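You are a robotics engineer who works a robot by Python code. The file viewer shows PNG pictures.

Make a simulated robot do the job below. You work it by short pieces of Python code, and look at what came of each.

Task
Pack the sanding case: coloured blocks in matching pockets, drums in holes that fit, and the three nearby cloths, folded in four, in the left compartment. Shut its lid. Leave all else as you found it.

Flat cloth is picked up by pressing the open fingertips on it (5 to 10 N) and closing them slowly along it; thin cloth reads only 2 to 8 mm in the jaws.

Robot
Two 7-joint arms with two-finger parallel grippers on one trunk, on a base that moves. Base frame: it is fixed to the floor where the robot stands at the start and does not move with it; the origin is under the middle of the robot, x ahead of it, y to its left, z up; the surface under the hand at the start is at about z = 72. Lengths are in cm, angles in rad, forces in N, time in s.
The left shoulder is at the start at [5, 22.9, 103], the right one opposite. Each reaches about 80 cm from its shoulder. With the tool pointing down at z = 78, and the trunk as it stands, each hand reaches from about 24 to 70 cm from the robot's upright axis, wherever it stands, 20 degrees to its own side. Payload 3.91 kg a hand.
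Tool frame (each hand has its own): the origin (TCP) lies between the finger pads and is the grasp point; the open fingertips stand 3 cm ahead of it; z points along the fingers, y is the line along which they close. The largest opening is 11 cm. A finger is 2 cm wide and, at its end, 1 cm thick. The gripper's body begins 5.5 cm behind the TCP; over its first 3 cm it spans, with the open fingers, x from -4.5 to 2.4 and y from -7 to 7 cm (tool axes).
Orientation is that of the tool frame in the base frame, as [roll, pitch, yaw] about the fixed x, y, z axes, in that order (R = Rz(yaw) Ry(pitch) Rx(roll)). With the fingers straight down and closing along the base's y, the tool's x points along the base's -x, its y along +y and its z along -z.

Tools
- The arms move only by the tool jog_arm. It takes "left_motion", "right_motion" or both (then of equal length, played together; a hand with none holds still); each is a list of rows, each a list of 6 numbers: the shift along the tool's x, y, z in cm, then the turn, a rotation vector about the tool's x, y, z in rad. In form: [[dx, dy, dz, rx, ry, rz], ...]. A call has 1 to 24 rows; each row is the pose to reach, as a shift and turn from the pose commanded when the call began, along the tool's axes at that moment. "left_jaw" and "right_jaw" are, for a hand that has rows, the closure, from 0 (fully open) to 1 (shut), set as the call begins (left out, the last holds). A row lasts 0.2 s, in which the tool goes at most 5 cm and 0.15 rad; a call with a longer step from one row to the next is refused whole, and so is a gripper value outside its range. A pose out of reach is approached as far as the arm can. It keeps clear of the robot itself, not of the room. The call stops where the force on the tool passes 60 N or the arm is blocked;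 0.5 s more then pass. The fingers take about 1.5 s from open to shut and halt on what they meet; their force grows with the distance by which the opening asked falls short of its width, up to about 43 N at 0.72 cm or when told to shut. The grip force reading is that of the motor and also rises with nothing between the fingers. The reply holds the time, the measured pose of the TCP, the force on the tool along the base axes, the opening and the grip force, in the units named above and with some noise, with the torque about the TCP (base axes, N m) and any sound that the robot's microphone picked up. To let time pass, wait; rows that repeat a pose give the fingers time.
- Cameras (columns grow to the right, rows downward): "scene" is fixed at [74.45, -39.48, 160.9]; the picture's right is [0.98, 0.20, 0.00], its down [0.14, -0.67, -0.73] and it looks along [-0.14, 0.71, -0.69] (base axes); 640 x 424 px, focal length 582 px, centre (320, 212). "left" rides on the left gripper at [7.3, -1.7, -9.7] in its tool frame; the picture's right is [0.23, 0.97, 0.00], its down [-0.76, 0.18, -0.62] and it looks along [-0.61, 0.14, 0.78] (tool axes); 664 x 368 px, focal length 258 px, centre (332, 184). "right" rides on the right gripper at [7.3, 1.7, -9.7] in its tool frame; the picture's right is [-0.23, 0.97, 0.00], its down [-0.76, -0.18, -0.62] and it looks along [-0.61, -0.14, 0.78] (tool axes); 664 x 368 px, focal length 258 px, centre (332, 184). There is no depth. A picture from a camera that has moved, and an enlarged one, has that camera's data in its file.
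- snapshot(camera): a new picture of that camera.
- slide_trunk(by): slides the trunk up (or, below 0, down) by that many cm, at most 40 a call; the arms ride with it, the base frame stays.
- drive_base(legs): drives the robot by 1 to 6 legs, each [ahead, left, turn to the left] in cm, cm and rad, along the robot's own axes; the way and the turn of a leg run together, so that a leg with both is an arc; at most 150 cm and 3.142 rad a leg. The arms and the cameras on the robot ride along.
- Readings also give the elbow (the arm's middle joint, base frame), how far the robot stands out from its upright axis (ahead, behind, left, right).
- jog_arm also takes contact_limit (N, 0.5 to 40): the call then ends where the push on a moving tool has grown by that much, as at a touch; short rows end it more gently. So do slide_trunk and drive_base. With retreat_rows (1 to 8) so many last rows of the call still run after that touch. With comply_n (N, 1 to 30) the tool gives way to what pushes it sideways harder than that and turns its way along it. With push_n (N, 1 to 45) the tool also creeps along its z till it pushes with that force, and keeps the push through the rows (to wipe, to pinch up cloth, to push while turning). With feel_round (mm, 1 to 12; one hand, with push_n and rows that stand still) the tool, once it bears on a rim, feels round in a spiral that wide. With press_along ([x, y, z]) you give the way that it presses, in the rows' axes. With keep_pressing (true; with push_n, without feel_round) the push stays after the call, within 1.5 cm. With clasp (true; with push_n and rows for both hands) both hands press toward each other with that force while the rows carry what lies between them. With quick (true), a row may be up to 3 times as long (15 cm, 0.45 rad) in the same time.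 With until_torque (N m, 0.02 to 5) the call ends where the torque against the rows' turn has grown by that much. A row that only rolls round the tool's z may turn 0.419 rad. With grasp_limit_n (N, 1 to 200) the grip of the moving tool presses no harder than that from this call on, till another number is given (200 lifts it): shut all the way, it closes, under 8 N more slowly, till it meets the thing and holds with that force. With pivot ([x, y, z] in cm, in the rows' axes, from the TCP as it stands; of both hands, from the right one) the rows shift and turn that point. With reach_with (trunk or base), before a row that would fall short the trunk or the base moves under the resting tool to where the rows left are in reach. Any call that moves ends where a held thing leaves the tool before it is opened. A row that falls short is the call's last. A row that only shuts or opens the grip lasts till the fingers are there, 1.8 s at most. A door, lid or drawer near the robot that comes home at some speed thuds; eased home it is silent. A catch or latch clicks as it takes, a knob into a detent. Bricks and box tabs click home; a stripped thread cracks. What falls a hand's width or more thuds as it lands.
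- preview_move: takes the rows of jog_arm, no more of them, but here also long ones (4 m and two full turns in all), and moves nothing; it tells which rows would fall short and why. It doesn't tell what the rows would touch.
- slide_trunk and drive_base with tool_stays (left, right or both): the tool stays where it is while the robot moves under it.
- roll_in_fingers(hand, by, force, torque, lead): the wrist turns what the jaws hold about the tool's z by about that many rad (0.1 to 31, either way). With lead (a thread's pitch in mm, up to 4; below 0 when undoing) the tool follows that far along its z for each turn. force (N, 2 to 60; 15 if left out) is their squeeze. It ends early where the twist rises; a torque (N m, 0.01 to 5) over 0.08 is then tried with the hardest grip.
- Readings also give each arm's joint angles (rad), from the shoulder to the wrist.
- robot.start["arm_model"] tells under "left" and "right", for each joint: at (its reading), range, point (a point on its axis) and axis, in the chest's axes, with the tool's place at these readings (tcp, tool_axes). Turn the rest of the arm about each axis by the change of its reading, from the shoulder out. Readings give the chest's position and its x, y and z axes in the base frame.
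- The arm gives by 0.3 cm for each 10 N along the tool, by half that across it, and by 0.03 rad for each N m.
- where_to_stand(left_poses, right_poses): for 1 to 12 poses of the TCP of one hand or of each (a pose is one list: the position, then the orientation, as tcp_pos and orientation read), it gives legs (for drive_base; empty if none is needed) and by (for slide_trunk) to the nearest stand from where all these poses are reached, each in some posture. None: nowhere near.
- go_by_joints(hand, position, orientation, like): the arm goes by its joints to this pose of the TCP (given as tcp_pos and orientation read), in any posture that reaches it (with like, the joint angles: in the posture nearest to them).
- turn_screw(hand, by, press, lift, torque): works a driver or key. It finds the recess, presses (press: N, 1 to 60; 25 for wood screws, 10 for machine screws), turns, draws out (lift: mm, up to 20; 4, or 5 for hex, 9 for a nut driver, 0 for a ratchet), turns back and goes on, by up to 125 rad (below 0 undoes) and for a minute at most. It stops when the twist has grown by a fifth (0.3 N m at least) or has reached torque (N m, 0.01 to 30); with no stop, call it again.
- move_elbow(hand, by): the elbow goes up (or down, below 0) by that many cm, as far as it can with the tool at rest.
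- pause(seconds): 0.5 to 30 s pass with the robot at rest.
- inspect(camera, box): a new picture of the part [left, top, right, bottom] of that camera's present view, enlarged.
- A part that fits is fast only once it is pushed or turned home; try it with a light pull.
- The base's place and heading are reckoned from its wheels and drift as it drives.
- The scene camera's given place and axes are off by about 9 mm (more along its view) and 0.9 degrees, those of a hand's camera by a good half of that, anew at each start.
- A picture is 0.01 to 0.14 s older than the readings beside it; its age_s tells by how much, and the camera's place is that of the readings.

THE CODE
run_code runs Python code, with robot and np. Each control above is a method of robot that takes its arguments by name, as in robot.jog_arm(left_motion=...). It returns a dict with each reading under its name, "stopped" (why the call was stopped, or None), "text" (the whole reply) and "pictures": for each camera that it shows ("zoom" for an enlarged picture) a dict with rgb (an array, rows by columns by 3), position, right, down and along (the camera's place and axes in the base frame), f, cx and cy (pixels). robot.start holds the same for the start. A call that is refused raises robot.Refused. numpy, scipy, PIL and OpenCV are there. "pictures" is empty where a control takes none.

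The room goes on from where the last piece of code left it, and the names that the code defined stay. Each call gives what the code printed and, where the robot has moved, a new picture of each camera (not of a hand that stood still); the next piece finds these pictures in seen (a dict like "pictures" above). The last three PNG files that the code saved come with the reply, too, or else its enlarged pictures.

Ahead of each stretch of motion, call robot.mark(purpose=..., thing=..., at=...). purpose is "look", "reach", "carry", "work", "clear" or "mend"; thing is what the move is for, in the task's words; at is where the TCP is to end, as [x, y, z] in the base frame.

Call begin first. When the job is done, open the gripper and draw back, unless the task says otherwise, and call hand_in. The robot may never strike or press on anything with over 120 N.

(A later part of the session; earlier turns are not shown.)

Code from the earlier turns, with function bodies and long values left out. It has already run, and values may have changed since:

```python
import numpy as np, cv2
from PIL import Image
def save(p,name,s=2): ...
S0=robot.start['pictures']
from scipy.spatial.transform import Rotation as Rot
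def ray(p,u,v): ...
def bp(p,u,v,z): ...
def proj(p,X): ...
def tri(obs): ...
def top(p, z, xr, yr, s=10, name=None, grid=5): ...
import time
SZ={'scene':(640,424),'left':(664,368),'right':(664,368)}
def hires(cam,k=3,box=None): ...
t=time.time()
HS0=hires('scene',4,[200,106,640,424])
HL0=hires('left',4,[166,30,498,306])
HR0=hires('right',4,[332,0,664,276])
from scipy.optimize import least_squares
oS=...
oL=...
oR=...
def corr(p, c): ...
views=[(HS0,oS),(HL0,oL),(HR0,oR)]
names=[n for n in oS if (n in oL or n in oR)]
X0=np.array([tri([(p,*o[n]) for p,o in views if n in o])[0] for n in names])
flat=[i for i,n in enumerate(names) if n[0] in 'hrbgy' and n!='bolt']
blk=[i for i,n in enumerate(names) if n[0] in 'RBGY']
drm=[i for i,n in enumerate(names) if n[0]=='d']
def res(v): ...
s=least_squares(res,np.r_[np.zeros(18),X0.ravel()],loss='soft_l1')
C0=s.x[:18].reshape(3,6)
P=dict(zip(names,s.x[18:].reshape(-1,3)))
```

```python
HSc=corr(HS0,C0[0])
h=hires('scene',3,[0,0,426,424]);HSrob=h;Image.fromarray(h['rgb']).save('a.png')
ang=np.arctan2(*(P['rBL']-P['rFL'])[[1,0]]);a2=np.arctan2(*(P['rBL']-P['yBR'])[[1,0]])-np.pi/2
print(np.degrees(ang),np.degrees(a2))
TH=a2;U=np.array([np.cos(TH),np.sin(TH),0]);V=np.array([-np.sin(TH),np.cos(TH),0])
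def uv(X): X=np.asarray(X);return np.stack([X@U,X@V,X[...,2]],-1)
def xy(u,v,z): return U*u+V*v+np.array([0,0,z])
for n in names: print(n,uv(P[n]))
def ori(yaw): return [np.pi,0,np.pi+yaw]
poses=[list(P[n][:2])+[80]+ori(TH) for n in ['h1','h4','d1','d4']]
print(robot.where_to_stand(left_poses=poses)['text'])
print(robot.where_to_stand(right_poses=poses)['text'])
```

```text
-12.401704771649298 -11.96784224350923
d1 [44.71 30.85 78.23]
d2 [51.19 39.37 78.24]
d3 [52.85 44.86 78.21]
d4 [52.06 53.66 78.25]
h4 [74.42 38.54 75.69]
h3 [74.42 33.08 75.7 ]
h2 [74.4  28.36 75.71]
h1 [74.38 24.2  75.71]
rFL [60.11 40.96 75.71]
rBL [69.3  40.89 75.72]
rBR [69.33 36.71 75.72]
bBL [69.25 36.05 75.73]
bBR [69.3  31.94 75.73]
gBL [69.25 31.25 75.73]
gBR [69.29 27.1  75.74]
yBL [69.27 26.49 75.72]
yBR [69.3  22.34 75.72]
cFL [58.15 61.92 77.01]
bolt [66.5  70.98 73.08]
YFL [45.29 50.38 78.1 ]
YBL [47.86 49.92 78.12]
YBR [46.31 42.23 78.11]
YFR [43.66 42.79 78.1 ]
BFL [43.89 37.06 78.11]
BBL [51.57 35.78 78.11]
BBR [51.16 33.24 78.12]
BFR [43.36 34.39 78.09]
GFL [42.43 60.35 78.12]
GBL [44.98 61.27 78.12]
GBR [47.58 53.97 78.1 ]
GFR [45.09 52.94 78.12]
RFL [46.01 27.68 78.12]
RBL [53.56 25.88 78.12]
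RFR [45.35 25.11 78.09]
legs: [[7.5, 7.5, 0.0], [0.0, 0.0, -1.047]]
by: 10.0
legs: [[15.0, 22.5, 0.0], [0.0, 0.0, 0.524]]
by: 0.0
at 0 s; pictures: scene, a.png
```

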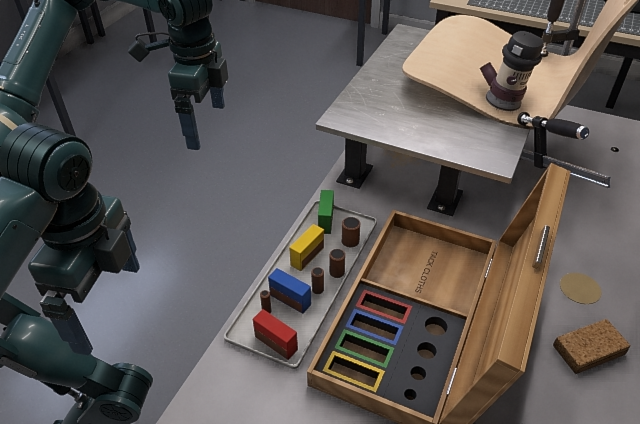

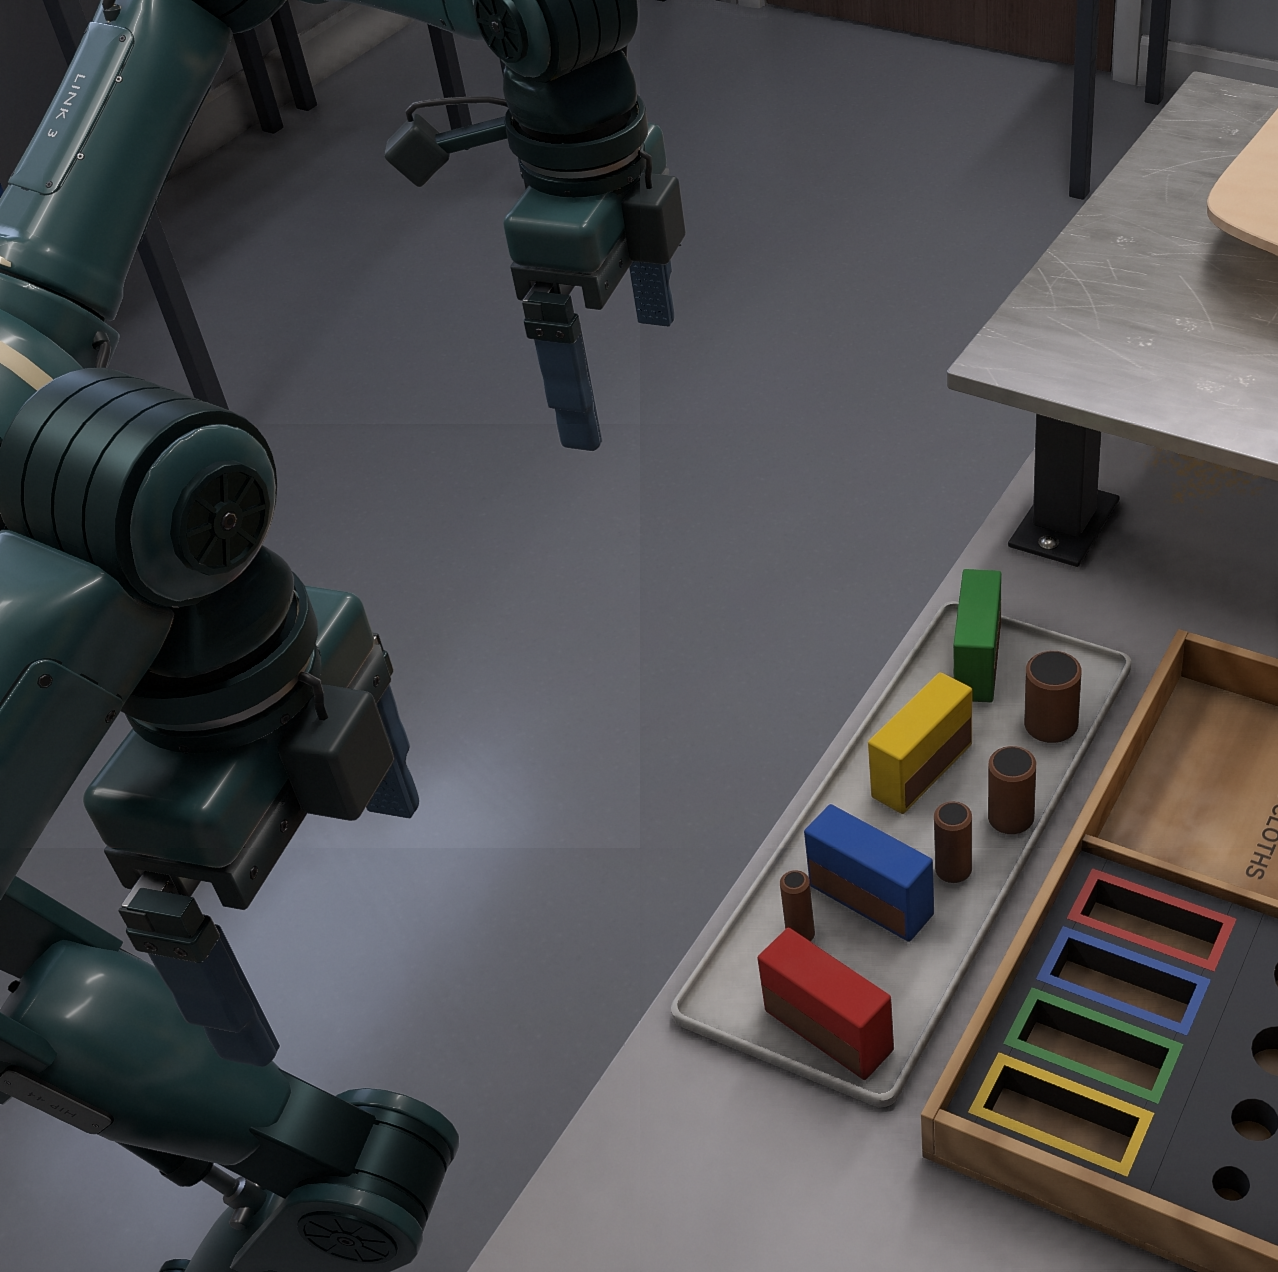

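```python
for u_ in (74,80,86,92,98,110):
    r=robot.where_to_stand(left_poses=[list(xy(u_,30,80))+ori(TH)])
    print(u_,r['text'].replace('\n',' '))
    r=robot.where_to_stand(left_poses=[list(xy(u_-10,45,80))+ori(TH)],right_poses=[list(xy(u_-10,5,80))+ori(TH)])
    print('   both',u_-10,r['text'].replace('\n',' '))
print(r.keys())
```

```text
74 legs: [[7.5, 7.5, 0.0], [0.0, 0.0, -1.047]] by: 0.0
   both 64 legs: [[15.0, 22.5, 0.0], [0.0, 0.0, -0.262]] by: 0.0
80 legs: [[15.0, 22.5, 0.0], [0.0, 0.0, -1.047]] by: 0.0
   both 70 legs: [[15.0, 22.5, 0.0], [0.0, 0.0, -0.262]] by: 0.0
86 legs: [[15.0, 22.5, 0.0], [0.0, 0.0, -1.571]] by: 0.0
   both 76 legs: None by: None
92 legs: None by: None
   both 82 legs: None by: None
98 legs: None by: None
   both 88 legs: None by: None
110 legs: None by: None
   both 100 legs: None by: None
dict_keys(['stopped', 'text', 'legs', 'by', 'pictures'])
at 0 s; pictures: scene
```

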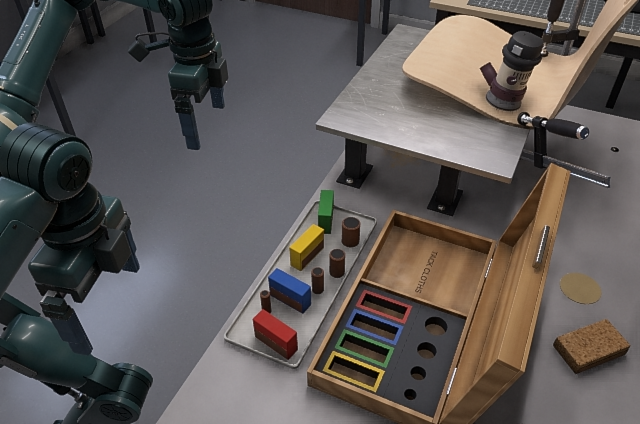

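```python
def totab(p):
    q=dict(p)
    for k in ('position','right','down','along'): q[k]=uv(np.asarray(p[k],float))
    return q
HS6=hires('scene',6,[213,141,533,424]);HS6c=totab(corr(HS6,C0[0]))
top(HS6c,75.72,(57,81),(19,45),45,'a.png',1)
top(HS6c,78.15,(40,57),(22,64),35,'b.png',1)
q=HS6c
def vert(p,pt,pb,ztop):
    T=bp(p,*pt,ztop);zs=np.linspace(70,78,801);e=[np.linalg.norm(proj(p,[T[0],T[1],z])-pb) for z in zs];i=np.argmin(e);return T,zs[i],e[i]
q=totab(HSc)
print(vert(q,(347,949),(354,1016),78.12),vert(q,(413,760),(413,831),78.12),vert(q,(401,589),(402,660),78.12))
print('case',vert(q,(429,1061),(431,1118),77.0),vert(q,(784,424),(777,476),77.0))
for n,px in dict(cFR=(429,1061),cBL=(1187,540),divF=(648,690),divB=(1075,838),inFL=(784,424),inBL=(1172,546)).items(): print(n,bp(q,*px,77.0))
print('edge',bp(q,0,1018,72.3),bp(q,578,180,72.3))
```

```text
(array([52.95, 23.21, 78.12]), np.float64(72.95), np.float64(1.939867667352214)) (array([51.21, 33.21, 78.12]), np.float64(72.81), np.float64(2.593395698945322)) (array([46.27, 42.19, 78.12]), np.float64(72.88), np.float64(1.7760036099385537))
case (array([57.99, 20.49, 77.  ]), np.float64(72.47), np.float64(0.0902509100457045)) (array([58.95, 61.59, 77.  ]), np.float64(73.15), np.float64(0.5899942540708378))
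cFR [57.99 20.49 77.  ]
cBL [79.78 61.96 77.  ]
divF [59.01 42.15 77.  ]
divB [79.14 42.08 77.  ]
inFL [58.95 61.59 77.  ]
inBL [79.19 61.25 77.  ]
edge [38.84 17.17 72.3 ] [39.14 81.58 72.3 ]
at 0 s; pictures: a.png, b.png
```

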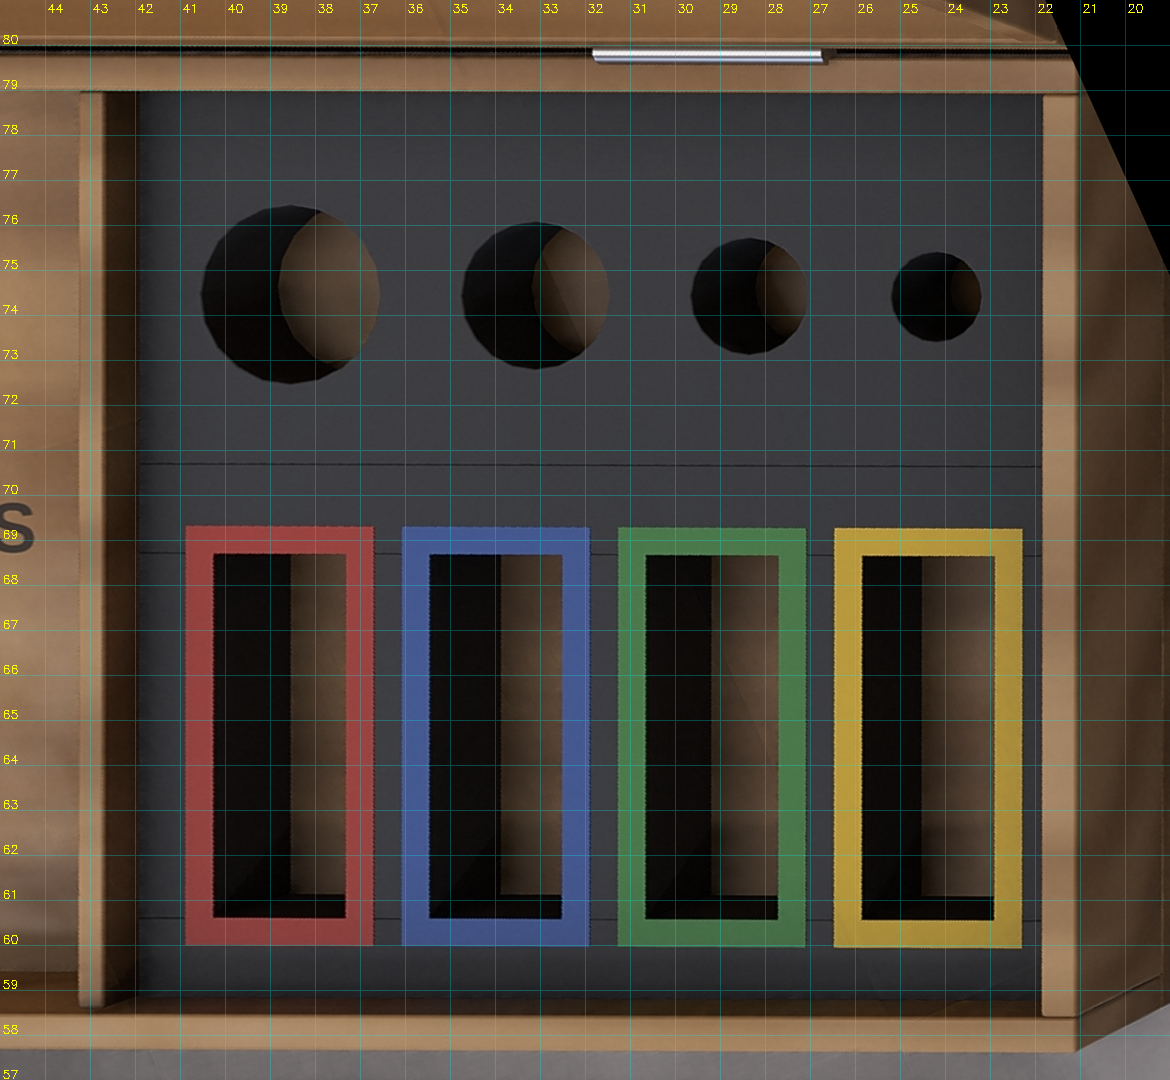

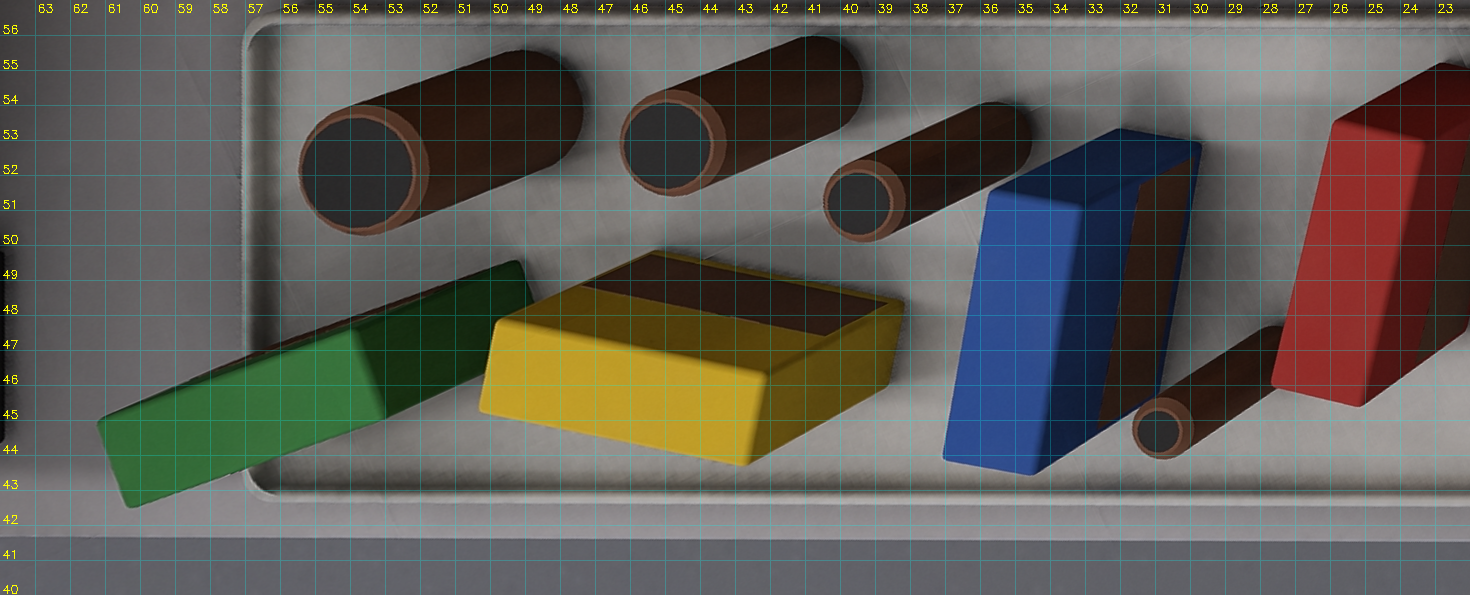

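```python
qS=totab(HSc);qL=totab(corr(HL0,C0[1]));qR=totab(corr(HR0,C0[2]))
# fixture's near edge (along u): intersect in the v-z plane
def vz(p,px):
    o,d=ray(p,*px);return o[1:],d[1:]
for a,b in (((1245,291),(1130,815)),((463,73),(956,963))):
    o1,d1=vz(qS,a);o2,d2=vz(qL,b);t=np.linalg.solve(np.c_[d1,-d2],o2-o1);w=o1+d1*t[0];print('fixture',w,bp(qS,*a,w[1]))
# lid: right end at v=20.5, left end v=62.1
def atv(p,px,v):
    o,d=ray(p,*px);return o+d*(v-o[1])/d[1]
for n,px,v in (('rimR',(1183,1022),20.5),('rimR2',(1193,1015),20.5),('topR',(1299,1061),20.5),('rimL',(1405,228),62.3),('topL',(1482,262),62.3),('hinge',(1196,541),62.3)): print(n,atv(qS,px,v))
HLf=hires('left',4,[0,60,664,340]);Image.fromarray(HLf['rgb'][:,:1328]).save('a.png');Image.fromarray(HLf['rgb'][:,1328:]).save('b.png')
```

```text
fixture [73.09 84.11] [78.83 73.09 84.11]
fixture [65.03 91.1 ] [39.13 65.03 91.1 ]
rimR [84.27 20.5  97.62]
rimR2 [84.46 20.5  98.15]
topR [87.77 20.5  97.77]
rimL [84.54 62.3  98.2 ]
topL [87.9  62.3  97.47]
hinge [80.2  62.3  76.77]
at 0 s; pictures: a.png, b.png
```

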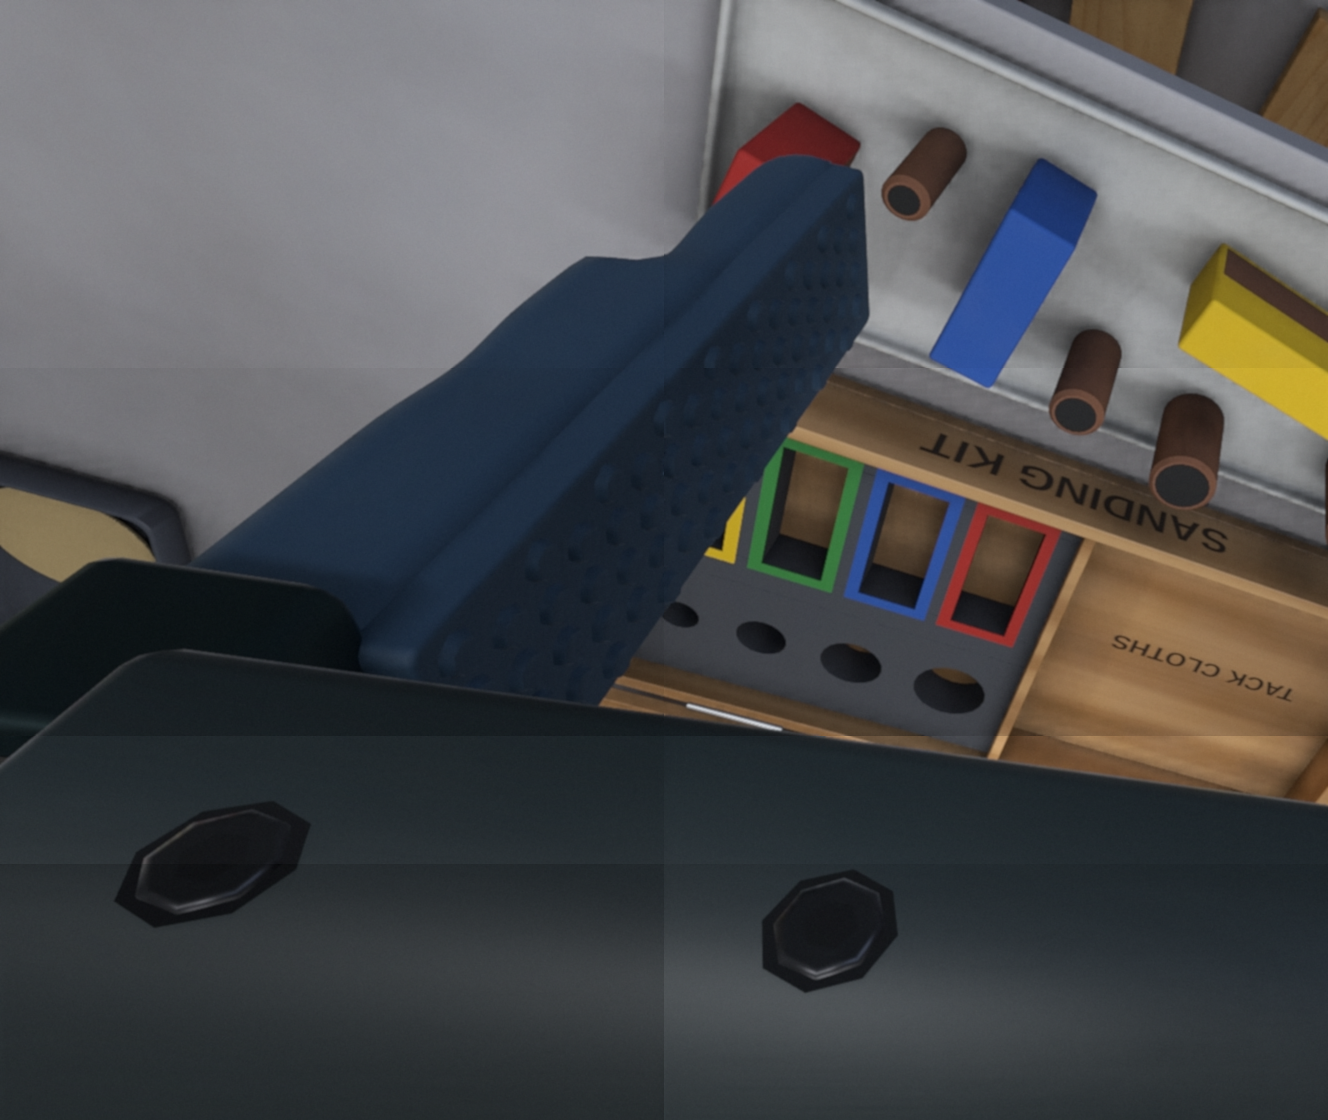

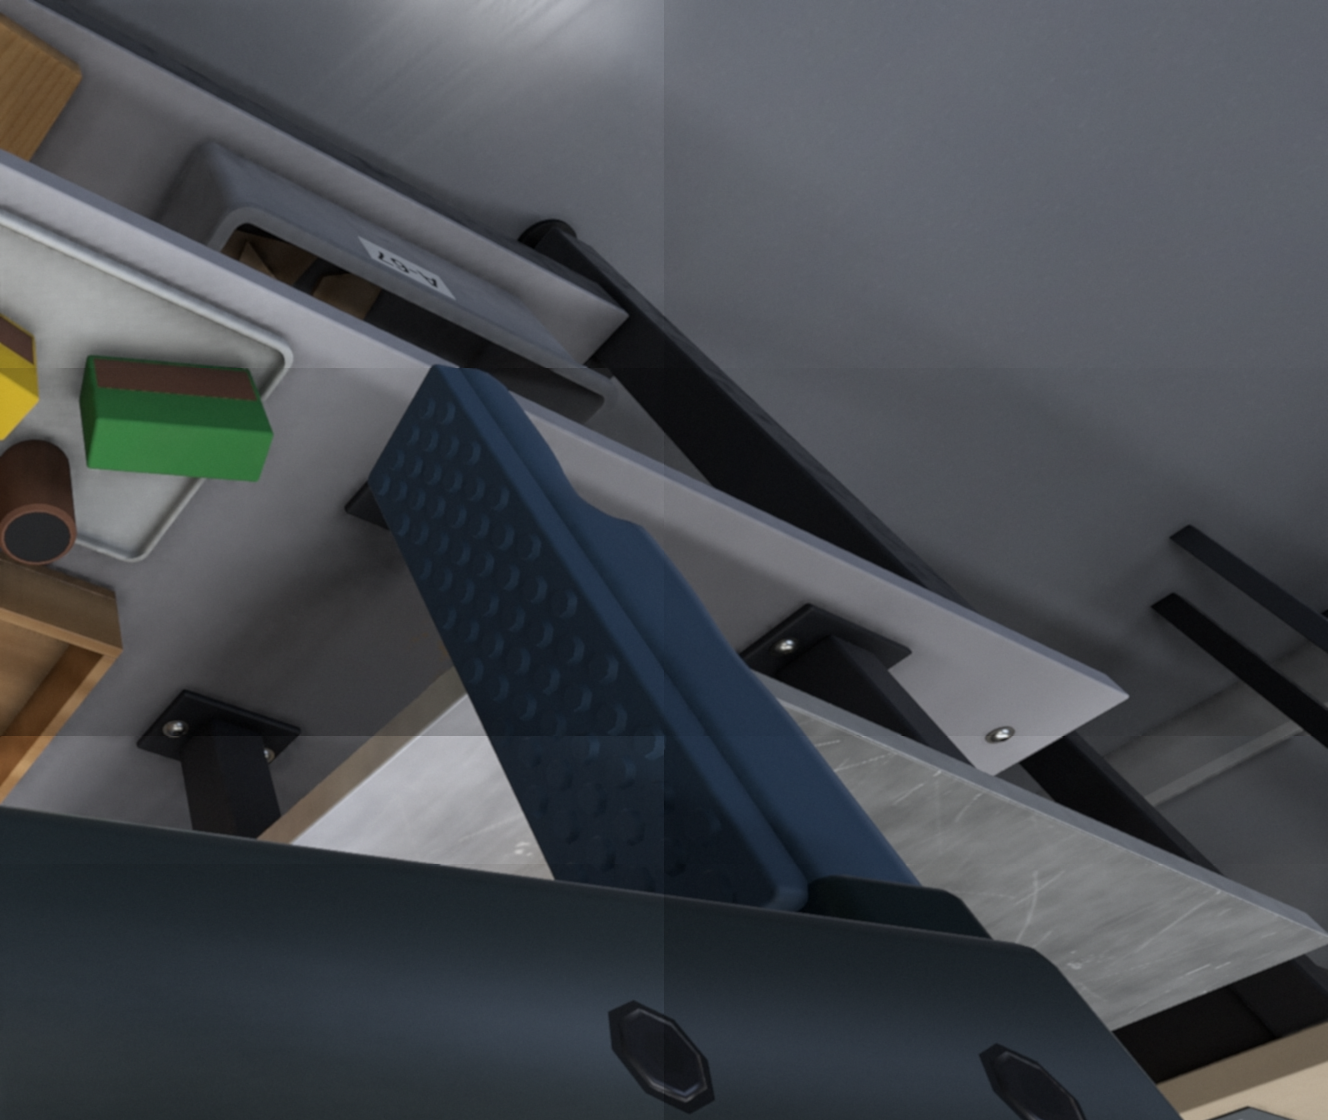

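```python
def plane(p,a,b):
    o,d1=ray(p,*a);_,d2=ray(p,*b);n=np.cross(d1,d2);return o,n/np.linalg.norm(n)
o,n=plane(qL,(1130,815),(956,963))
for px in ((463,73),(1245,291)):
    o2,d=ray(qS,*px);print(o2+d*((o-o2)@n)/(d@n))
def RofO(o): return Rot.from_euler('xyz',o).as_matrix()
AM=robot.start['arm_model']
def fk(hand,q,full=False):
    m=AM[hand];R=np.eye(3);t=np.zeros(3);pts=[];ax=[]
    for i in range(7):
        a=np.array(m['axis'][i]);p=np.array(m['point'][i]);pts.append(R@p+t);ax.append(R@a)
        Ri=Rot.from_rotvec(a/np.linalg.norm(a)*(q[i]-m['at'][i])).as_matrix()
        t=R@(p-Ri@p)+t;R=R@Ri
    T=R@np.array(m['tcp'])+t;Rt=R@np.array(m['tool_axes']).T
    return (T,Rt,pts,ax) if full else (T,Rt)
print(fk('left',robot.start['left_joint angles']))
# camera in tool frame as told
def camtool(p,pos,o):
    R=RofO(o);q=dict(p);q['position']=R.T@(p['position']-np.array(pos))
    for k in ('right','down','along'): q[k]=R.T@p[k]
    return q
ct=camtool(HLf,robot.start['left_tcp_pos'],robot.start['left_orientation']);print({k:ct[k] for k in ('position','right','down','along')})
tips=np.array([[1,-5.5,3],[-1,-5.5,3],[1,5.5,3],[-1,5.5,3]])
print(proj(ct,tips));print(proj(corr(ct,C0[1]),tips))
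print('seen',[(863,170),(869,318),(1328+434,365),(1328+368,484)])
```

```text
[37.48 68.57 88.31]
[78.98 65.22 90.37]
(array([38.51, 34.31,  3.47]), array([[-1., -0., -0.],
       [-0.,  1., -0.],
       [ 0., -0., -1.]]))
{'position': array([ 7.28, -1.77, -9.76]), 'right': array([ 0.23,  0.97, -0.  ]), 'down': array([-0.76,  0.18, -0.62]), 'along': array([-0.61,  0.14,  0.78])}
[[ 933.26  198.35]
 [ 933.77  332.16]
 [1721.87  366.36]
 [1662.72  474.43]]
[[ 906.6   190.27]
 [ 908.98  337.11]
 [1765.26  373.75]
 [1697.8   489.66]]
seen [(863, 170), (869, 318), (1762, 365), (1696, 484)]
at 0 s; pictures: none, as the robot has not moved
```

```python
HRf=hires('right',4,[0,60,664,340]);Image.fromarray(HRf['rgb'][:,664:1992]).save('a.png')
HR0full=hires('right',3)
robot.mark(purpose='reach',thing='coloured blocks',at=list(xy(55.3,36.7,106.5)))
r=robot.drive_base(legs=[[7.3,16.6,-0.524]]);print(r['text']);LAST=r
```

```text
time_s: 2.2
left_tcp_pos: [61.54, 25.01, 106.48]
left_orientation: [-3.14, -0.003, 2.636]
left_wrist_force: [-0.2, -0.2, -0.2]
left_torque: [0.03, -0.02, 0.0]
left_finger_gap: 11.0
left_grip_force: 0.0
left_joint angles: [-0.264, 2.213, 0.581, 1.758, 2.231, -1.67, 0.499]
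left_elbow: [44.4, 49.3, 121.38]
right_tcp_pos: [44.47, -11.12, 108.78]
right_orientation: [-3.135, 0.003, 2.63]
right_wrist_force: [0.1, 0.1, 0.1]
right_torque: [-0.01, 0.02, 0.0]
right_finger_gap: 11.0
right_grip_force: 0.0
right_joint angles: [1.944, 0.325, -1.257, 1.504, -1.216, 2.011, -1.827]
right_elbow: [24.49, -29.1, 114.51]
trunk travel left (down, up): [-25.0, 25.3]
robot x, y, heading: [11.33, 14.28, -0.511]
stands out: [46.0, 30.0, 54.0, 38.0]
chest position: [11.14, 13.94, 103.01]
chest axes: [[0.8721, -0.4893, 0.0002], [0.4893, 0.8721, 0.0003], [-0.0003, -0.0002, 1.0]]
at 2 s; pictures: scene, right, left, a.png
```

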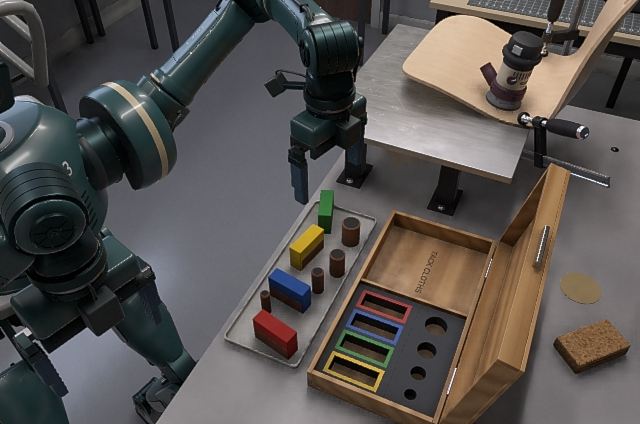

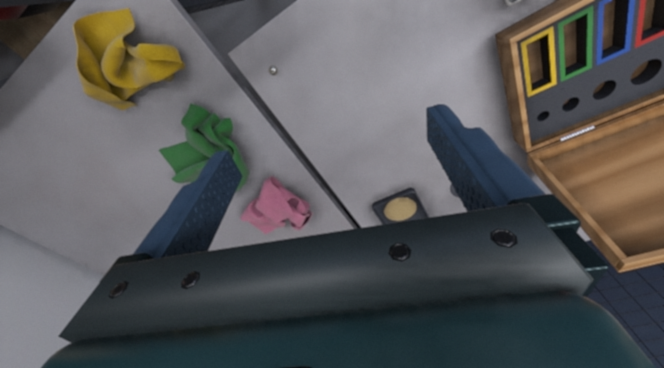

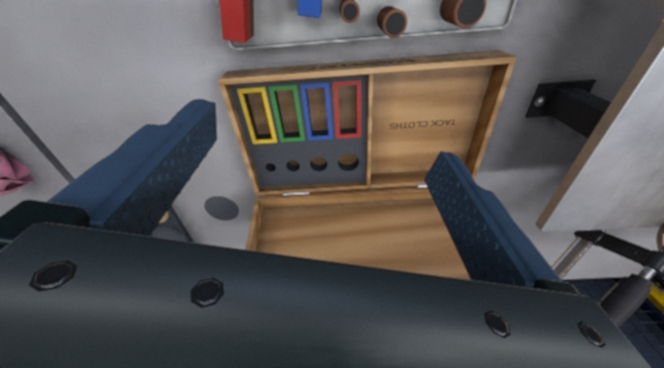

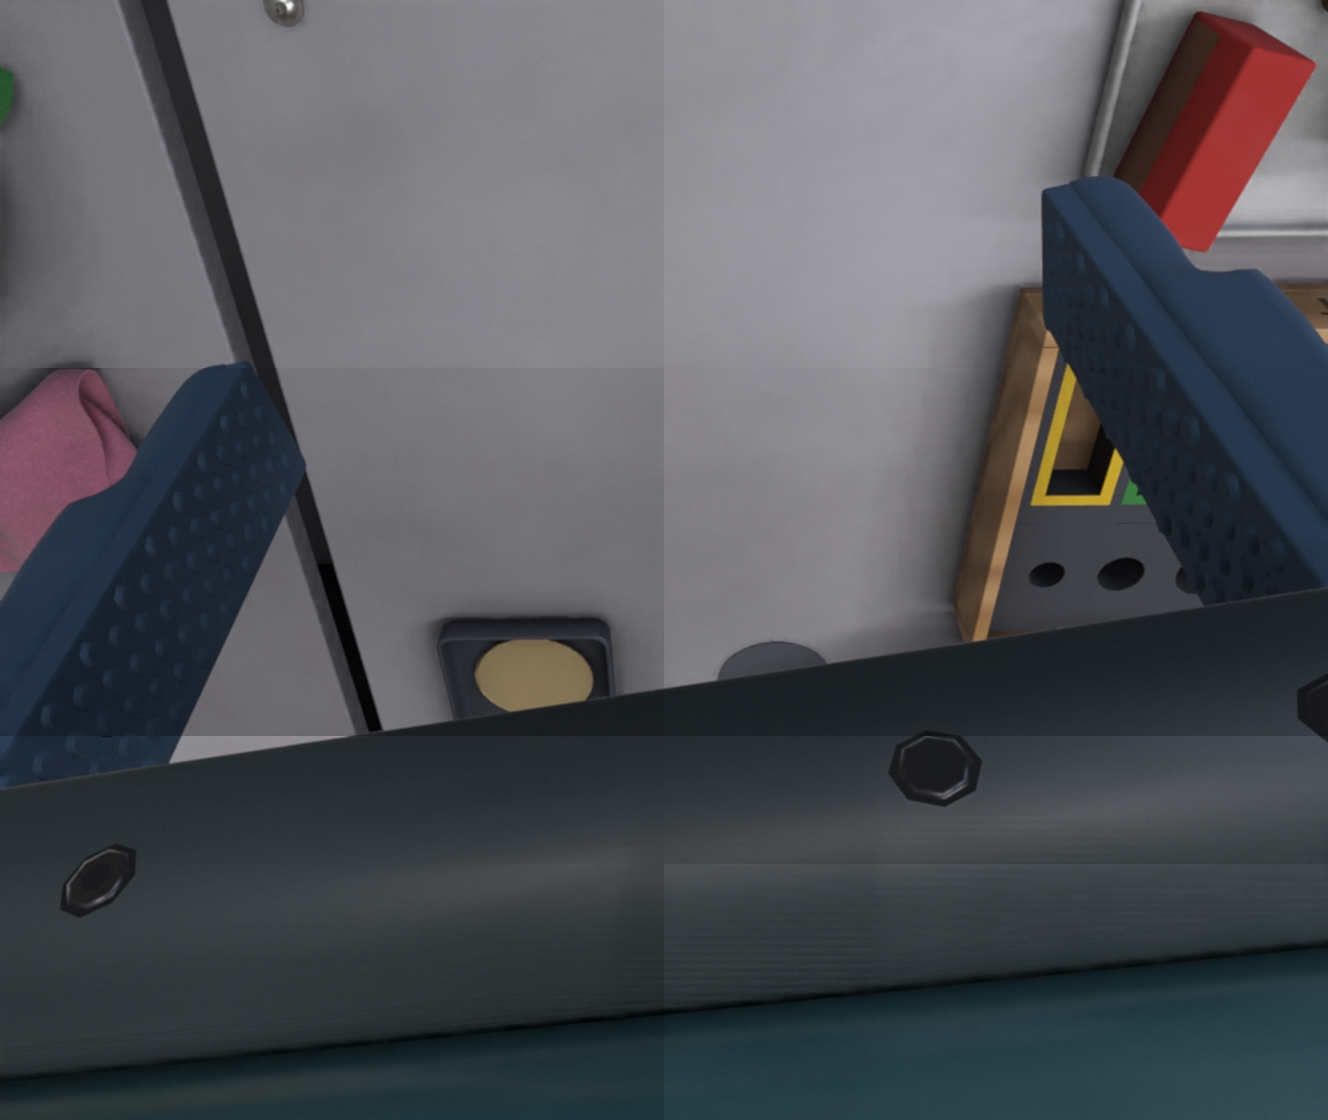

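```python
ST1=LAST
HL1=hires('left',4,[200,0,532,276]);HR1=hires('right',4,[332,0,664,276]);HR1b=hires('right',4,[0,0,332,276])
Image.fromarray(HL1['rgb']).save('a.png');Image.fromarray(HR1['rgb']).save('b.png');Image.fromarray(HR1b['rgb']).save('c.png')
```

```text
at 2 s; pictures: a.png, b.png, c.png
```

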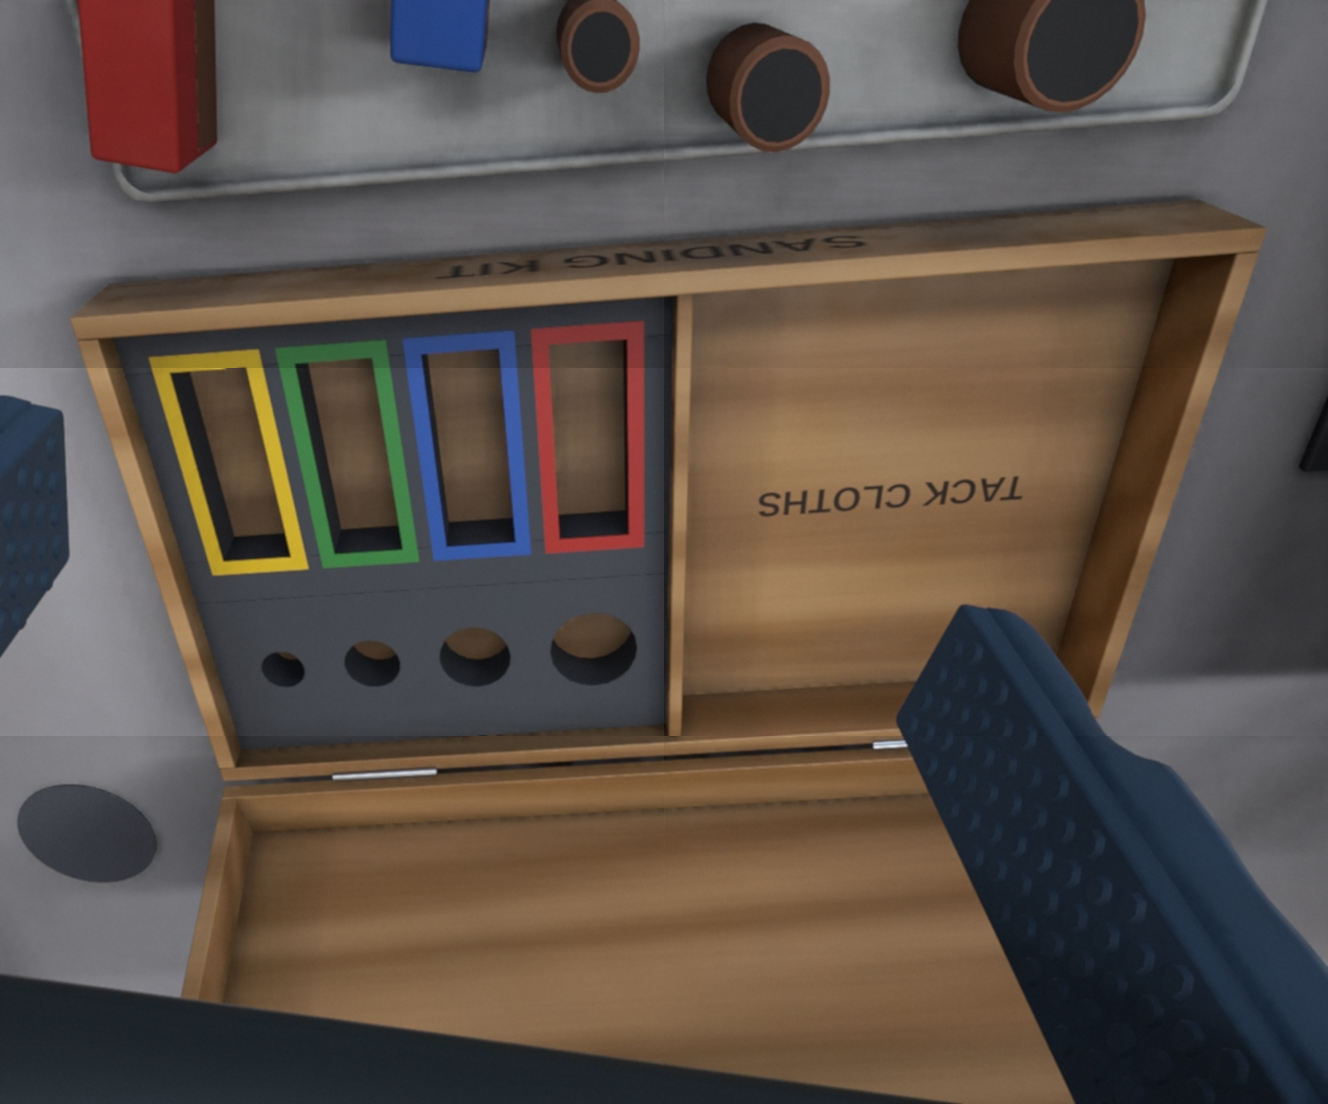

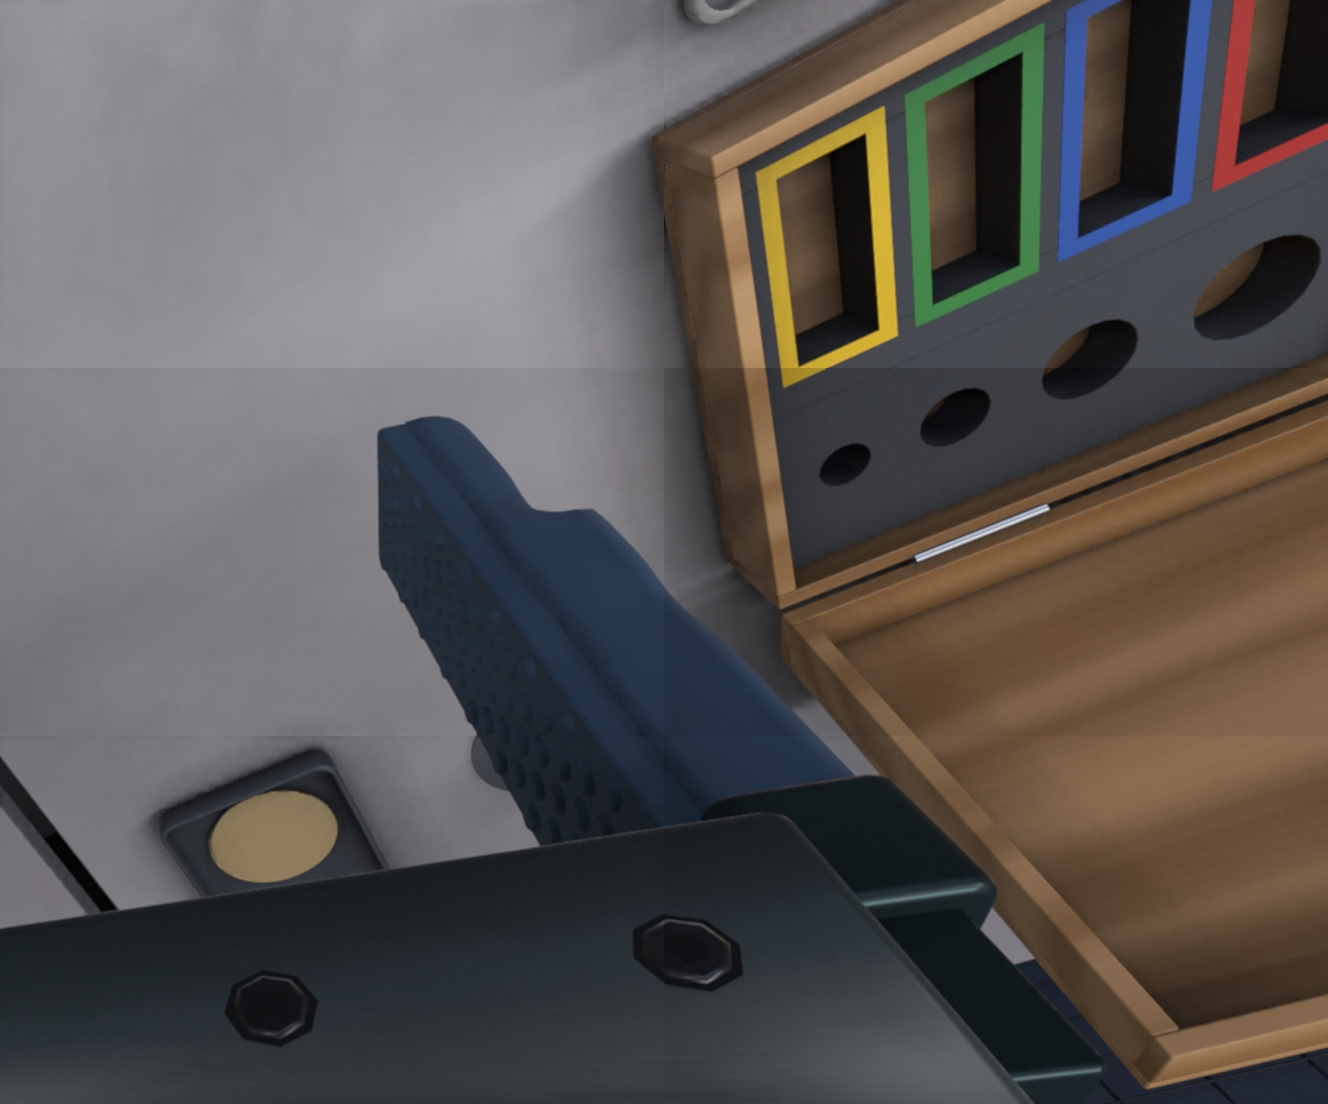

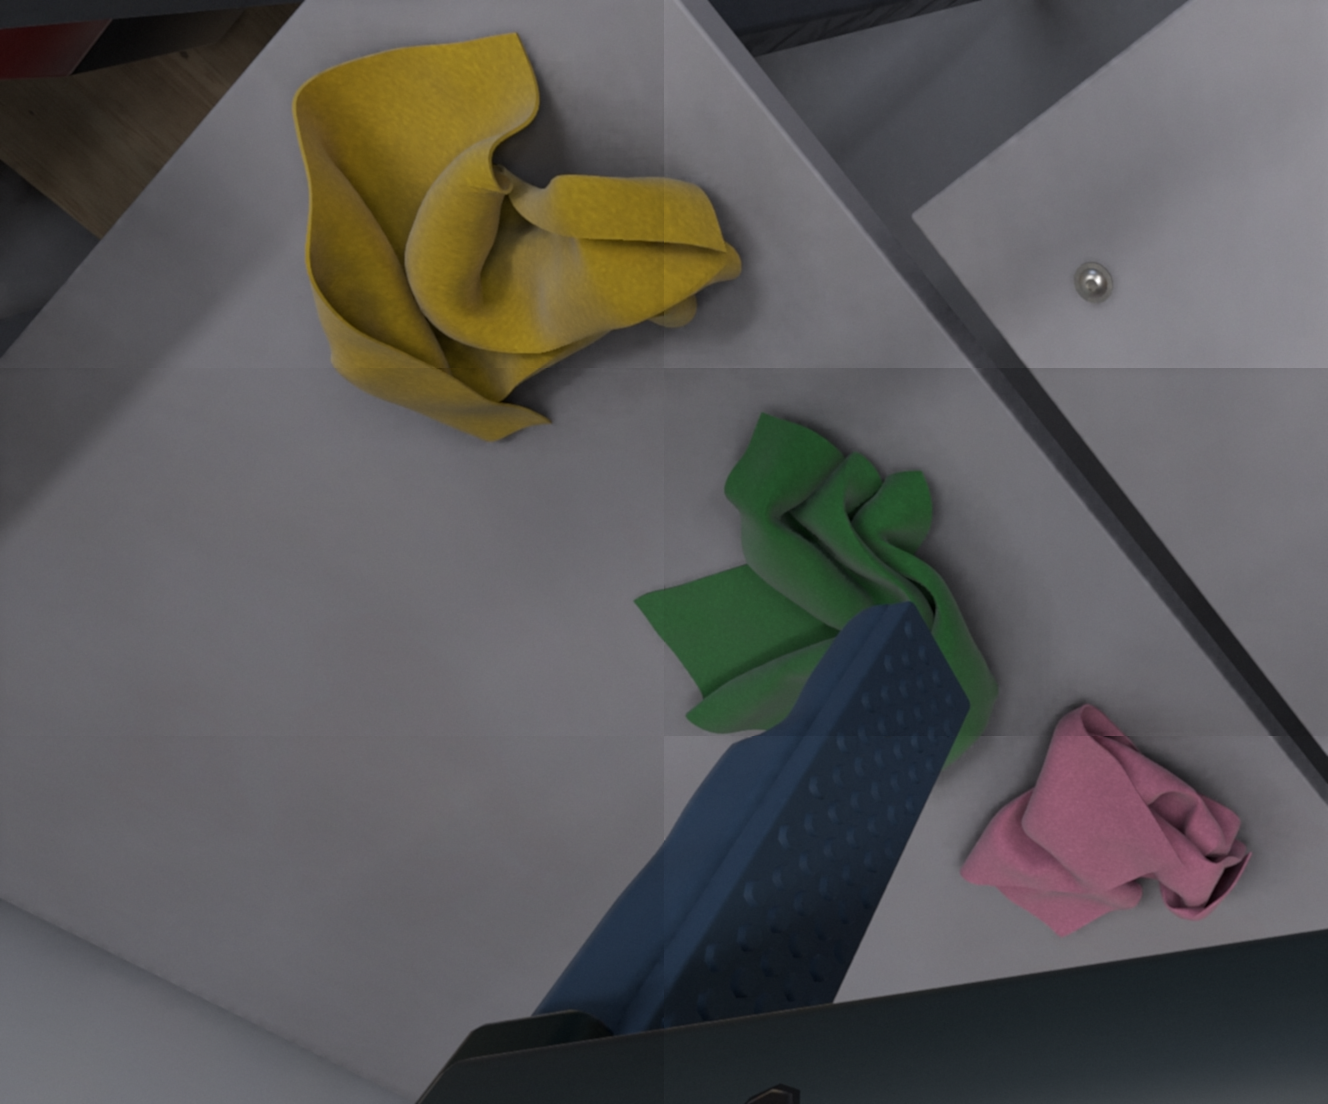

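```python
oL1=dict(yFR=(149,357),yFL=(259,350),yBL=(309,569.5),yBR=(213,575.5),gFR=(275.5,348),gFL=(386.5,341),gBL=(420,562),gBR=(322,568),bFR=(403,339),bFL=(514.5,331),bBL=(531.5,554),bBR=(434,560.5),
 rFR=(531,330),rFL=(644,322),rBL=(644,547),rBR=(546,553),h1=(283,669),h2=(372,663.5),h3=(475,657),h4=(593.5,649),d2=(600.5,45.5),d3=(781,93),cFL=(1266,227),RBL=(180,172),RBR=(90,159),BBL=(483,72),BBR=(391,63))
oR1=dict(yFR=(756,173),yFL=(885,106),yBL=(898.5,335),yBR=(783,387.5),gFR=(904.5,95),gFL=(1045,22),gBL=(1038.5,272),gBR=(916,327),bBL=(1191,202),bBR=(1058,262.5),rBR=(1213,191.5),h1=(845,464.5),h2=(955,417),h3=(1090,359),h4=(1257,287))
def orth(R):
    u,_,vt=np.linalg.svd(R);return u@vt
def camR(p): return orth(np.stack([p['right'],p['down'],p['along']],1))
def T4(R,t):
    T=np.eye(4);T[:3,:3]=R;T[:3,3]=t;return T
def D4(c): return T4(Rot.from_rotvec(c[3:6]).as_matrix(),c[:3])
def camT(p): return T4(camR(p),p['position'])
def withT(p,T,fs=1.0):
    q=dict(p);q['position']=T[:3,3].copy();q['right'],q['down'],q['along']=T[:3,:3].T.copy();q['f']=p['f']*fs;return q
def toolT(st,h): return T4(RofO(st[h+'_orientation']),st[h+'_tcp_pos'])
NOM={'left':np.linalg.inv(toolT(robot.start,'left'))@camT(HL0),'right':np.linalg.inv(toolT(robot.start,'right'))@camT(HR0)}
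print(NOM['left'],np.linalg.inv(toolT(ST1,'left'))@camT(HL1),NOM['right'],np.linalg.inv(toolT(ST1,'right'))@camT(HR1),sep='\n')
for h,sg in (('left',1),('right',-1)):
    A=NOM[h];A[:3,3]=[7.3,-1.72*sg,-9.7]
names=[n for n in oS if sum(n in o for o in (oL,oR,oL1,oR1))>0]
X0=np.array([P[n] if n in P else bp(HSc,*oS[n],75.72 if n[0].islower() else 78.12) for n in names])
flat=[i for i,n in enumerate(names) if n[0] in 'hrbgy' and n!='bolt'];blk=[i for i,n in enumerate(names) if n[0] in 'RBGY'];drm=[i for i,n in enumerate(names) if n[0]=='d']
ftL=np.array([(863,170),(869,318),(1762,365),(1696,484)]);ftR=np.array([(664+248,362),(664+306,466),(664+1042,191),(664+1044,322)])
# finger long edges (two px each) -> planes that hold tool z
def res(v,show=False):
    cs=v[:6];cl=v[6:12];cr=v[12:18];el=v[18:24];er=v[24:30];od=v[30:33];fg=v[33:36];fs=v[36:39];X=v[39:].reshape(-1,3);r=[]
    OD=D4([od[0],od[1],0,0,0,od[2]])
    vs=[(withT(HS0,camT(HS0)@D4(cs),1+fs[0]),oS)]
    for p,o,h,c,e,B,f in ((HL0,oL,'left',cl,el,np.eye(4),fs[1]),(HR0,oR,'right',cr,er,np.eye(4),fs[2]),(HL1,oL1,'left',cl,el,OD,fs[1]),(HR1,oR1,'right',cr,er,OD,fs[2])):
        T=B@camT(p)@np.linalg.inv(NOM[h])@D4(e)@NOM[h]@D4(c);vs.append((withT(p,T,1+f),o))
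    for q,o in vs:
        ii=[i for i,n in enumerate(names) if n in o];rr=(proj(q,X[ii])-np.array([o[names[i]] for i in ii]))
        w=np.array([2.5 if names[i][0] in 'RBGYc' else 1. for i in ii])[:,None]
        if show: print('rms',np.sqrt((rr**2).mean()))
        r+=list((rr/w).ravel())
    tp=np.array([[1,-1,1],[-1,-1,1],[1,1,1],[-1,1,1]])*(np.array([1,5.5,3])+fg)
    for p,ft,h,c,f in ((HLf,ftL,'left',cl,fs[1]),(HRf,ftR,'right',cr,fs[2])):
        rr=proj(withT(p,NOM[h]@D4(c),1+f),tp)-ft
        if show: print(rr.ravel())
        r+=list(rr.ravel()/3)
    r+=list(cs[:3]/[.6,.6,1.5])+list(cs[3:]/.011)
    for c in (cl,cr): r+=list(c[:3]/[.35,.35,1.0])+list(c[3:]/.007)
    for e in (el,er): r+=list(e[:3]/.25)+list(e[3:]/.004)
    r+=list(od/[.5,.5,.01])+list(fg/[.07,.04,.07])+list(fs/.01)
    for g in (flat,blk,drm): r+=list((X[g,2]-X[g,2].mean())/.03)
    return np.array(r)
s=least_squares(res,np.r_[np.zeros(39),X0.ravel()],loss='soft_l1',x_scale='jac')
res(s.x,True);v=s.x
np.set_printoptions(precision=3)
for n,a in zip('cs cl cr el er'.split(),v[:30].reshape(5,6)): print(n,a[:3],np.degrees(a[3:]))
print('od',v[30:33],'fg',v[33:36],'fs',v[36:39])
P2=dict(zip(names,v[39:].reshape(-1,3)))
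for n in ('rFL','yBR','h1','h4','d1','d4','RBL'): print(n,uv(P2[n]),uv(P[n]))
```

```text
[[ 0.23 -0.76 -0.61  7.28]
 [ 0.97  0.18  0.14 -1.77]
 [-0.   -0.62  0.78 -9.76]
 [ 0.    0.    0.    1.  ]]
[[ 0.23 -0.76 -0.61  7.23]
 [ 0.97  0.18  0.14 -1.74]
 [-0.   -0.62  0.78 -9.78]
 [ 0.    0.    0.    1.  ]]
[[-0.23 -0.76 -0.61  7.3 ]
 [ 0.97 -0.18 -0.14  1.66]
 [ 0.   -0.62  0.78 -9.59]
 [ 0.    0.    0.    1.  ]]
[[-0.23 -0.76 -0.61  7.29]
 [ 0.97 -0.18 -0.14  1.67]
 [ 0.   -0.62  0.78 -9.56]
 [ 0.    0.    0.    1.  ]]
rms 0.8381955752891193
rms 0.5041189484514864
rms 0.9386356154384287
rms 0.621407490482034
rms 0.41527201703653044
[-0.26  0.3   0.05  1.33  0.82  0.3  -0.56 -2.5 ]
[-0.24 -0.51  0.78  0.7   0.29  0.02 -0.7  -0.16]
cs [ 0.044  0.438 -1.07 ] [-0.749 -0.804 -0.551]
cl [-0.027 -0.111  1.7  ] [ 0.018  0.371 -0.015]
cr [0.376 0.159 0.142] [ 0.081 -0.186  0.032]
el [ 0.086 -0.056  0.103] [-0.171  0.007  0.051]
er [-0.023  0.097 -0.141] [0.039 0.055 0.073]
od [-0.08   0.464 -0.009] fg [-0.041  0.011 -0.005] fs [-0.004 -0.001 -0.002]
rFL [60.749 41.337 74.851] [60.115 40.957 75.706]
yBR [70.063 22.469 74.852] [69.3   22.34  75.718]
h1 [75.221 24.392 74.84 ] [74.384 24.201 75.708]
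h4 [75.246 38.928 74.835] [74.419 38.536 75.693]
d1 [45.167 31.134 77.418] [44.713 30.849 78.228]
d4 [52.632 54.233 77.432] [52.058 53.658 78.246]
RBL [54.16  26.137 77.294] [53.564 25.877 78.119]
at 2 s; pictures: none, as the robot has not moved
```

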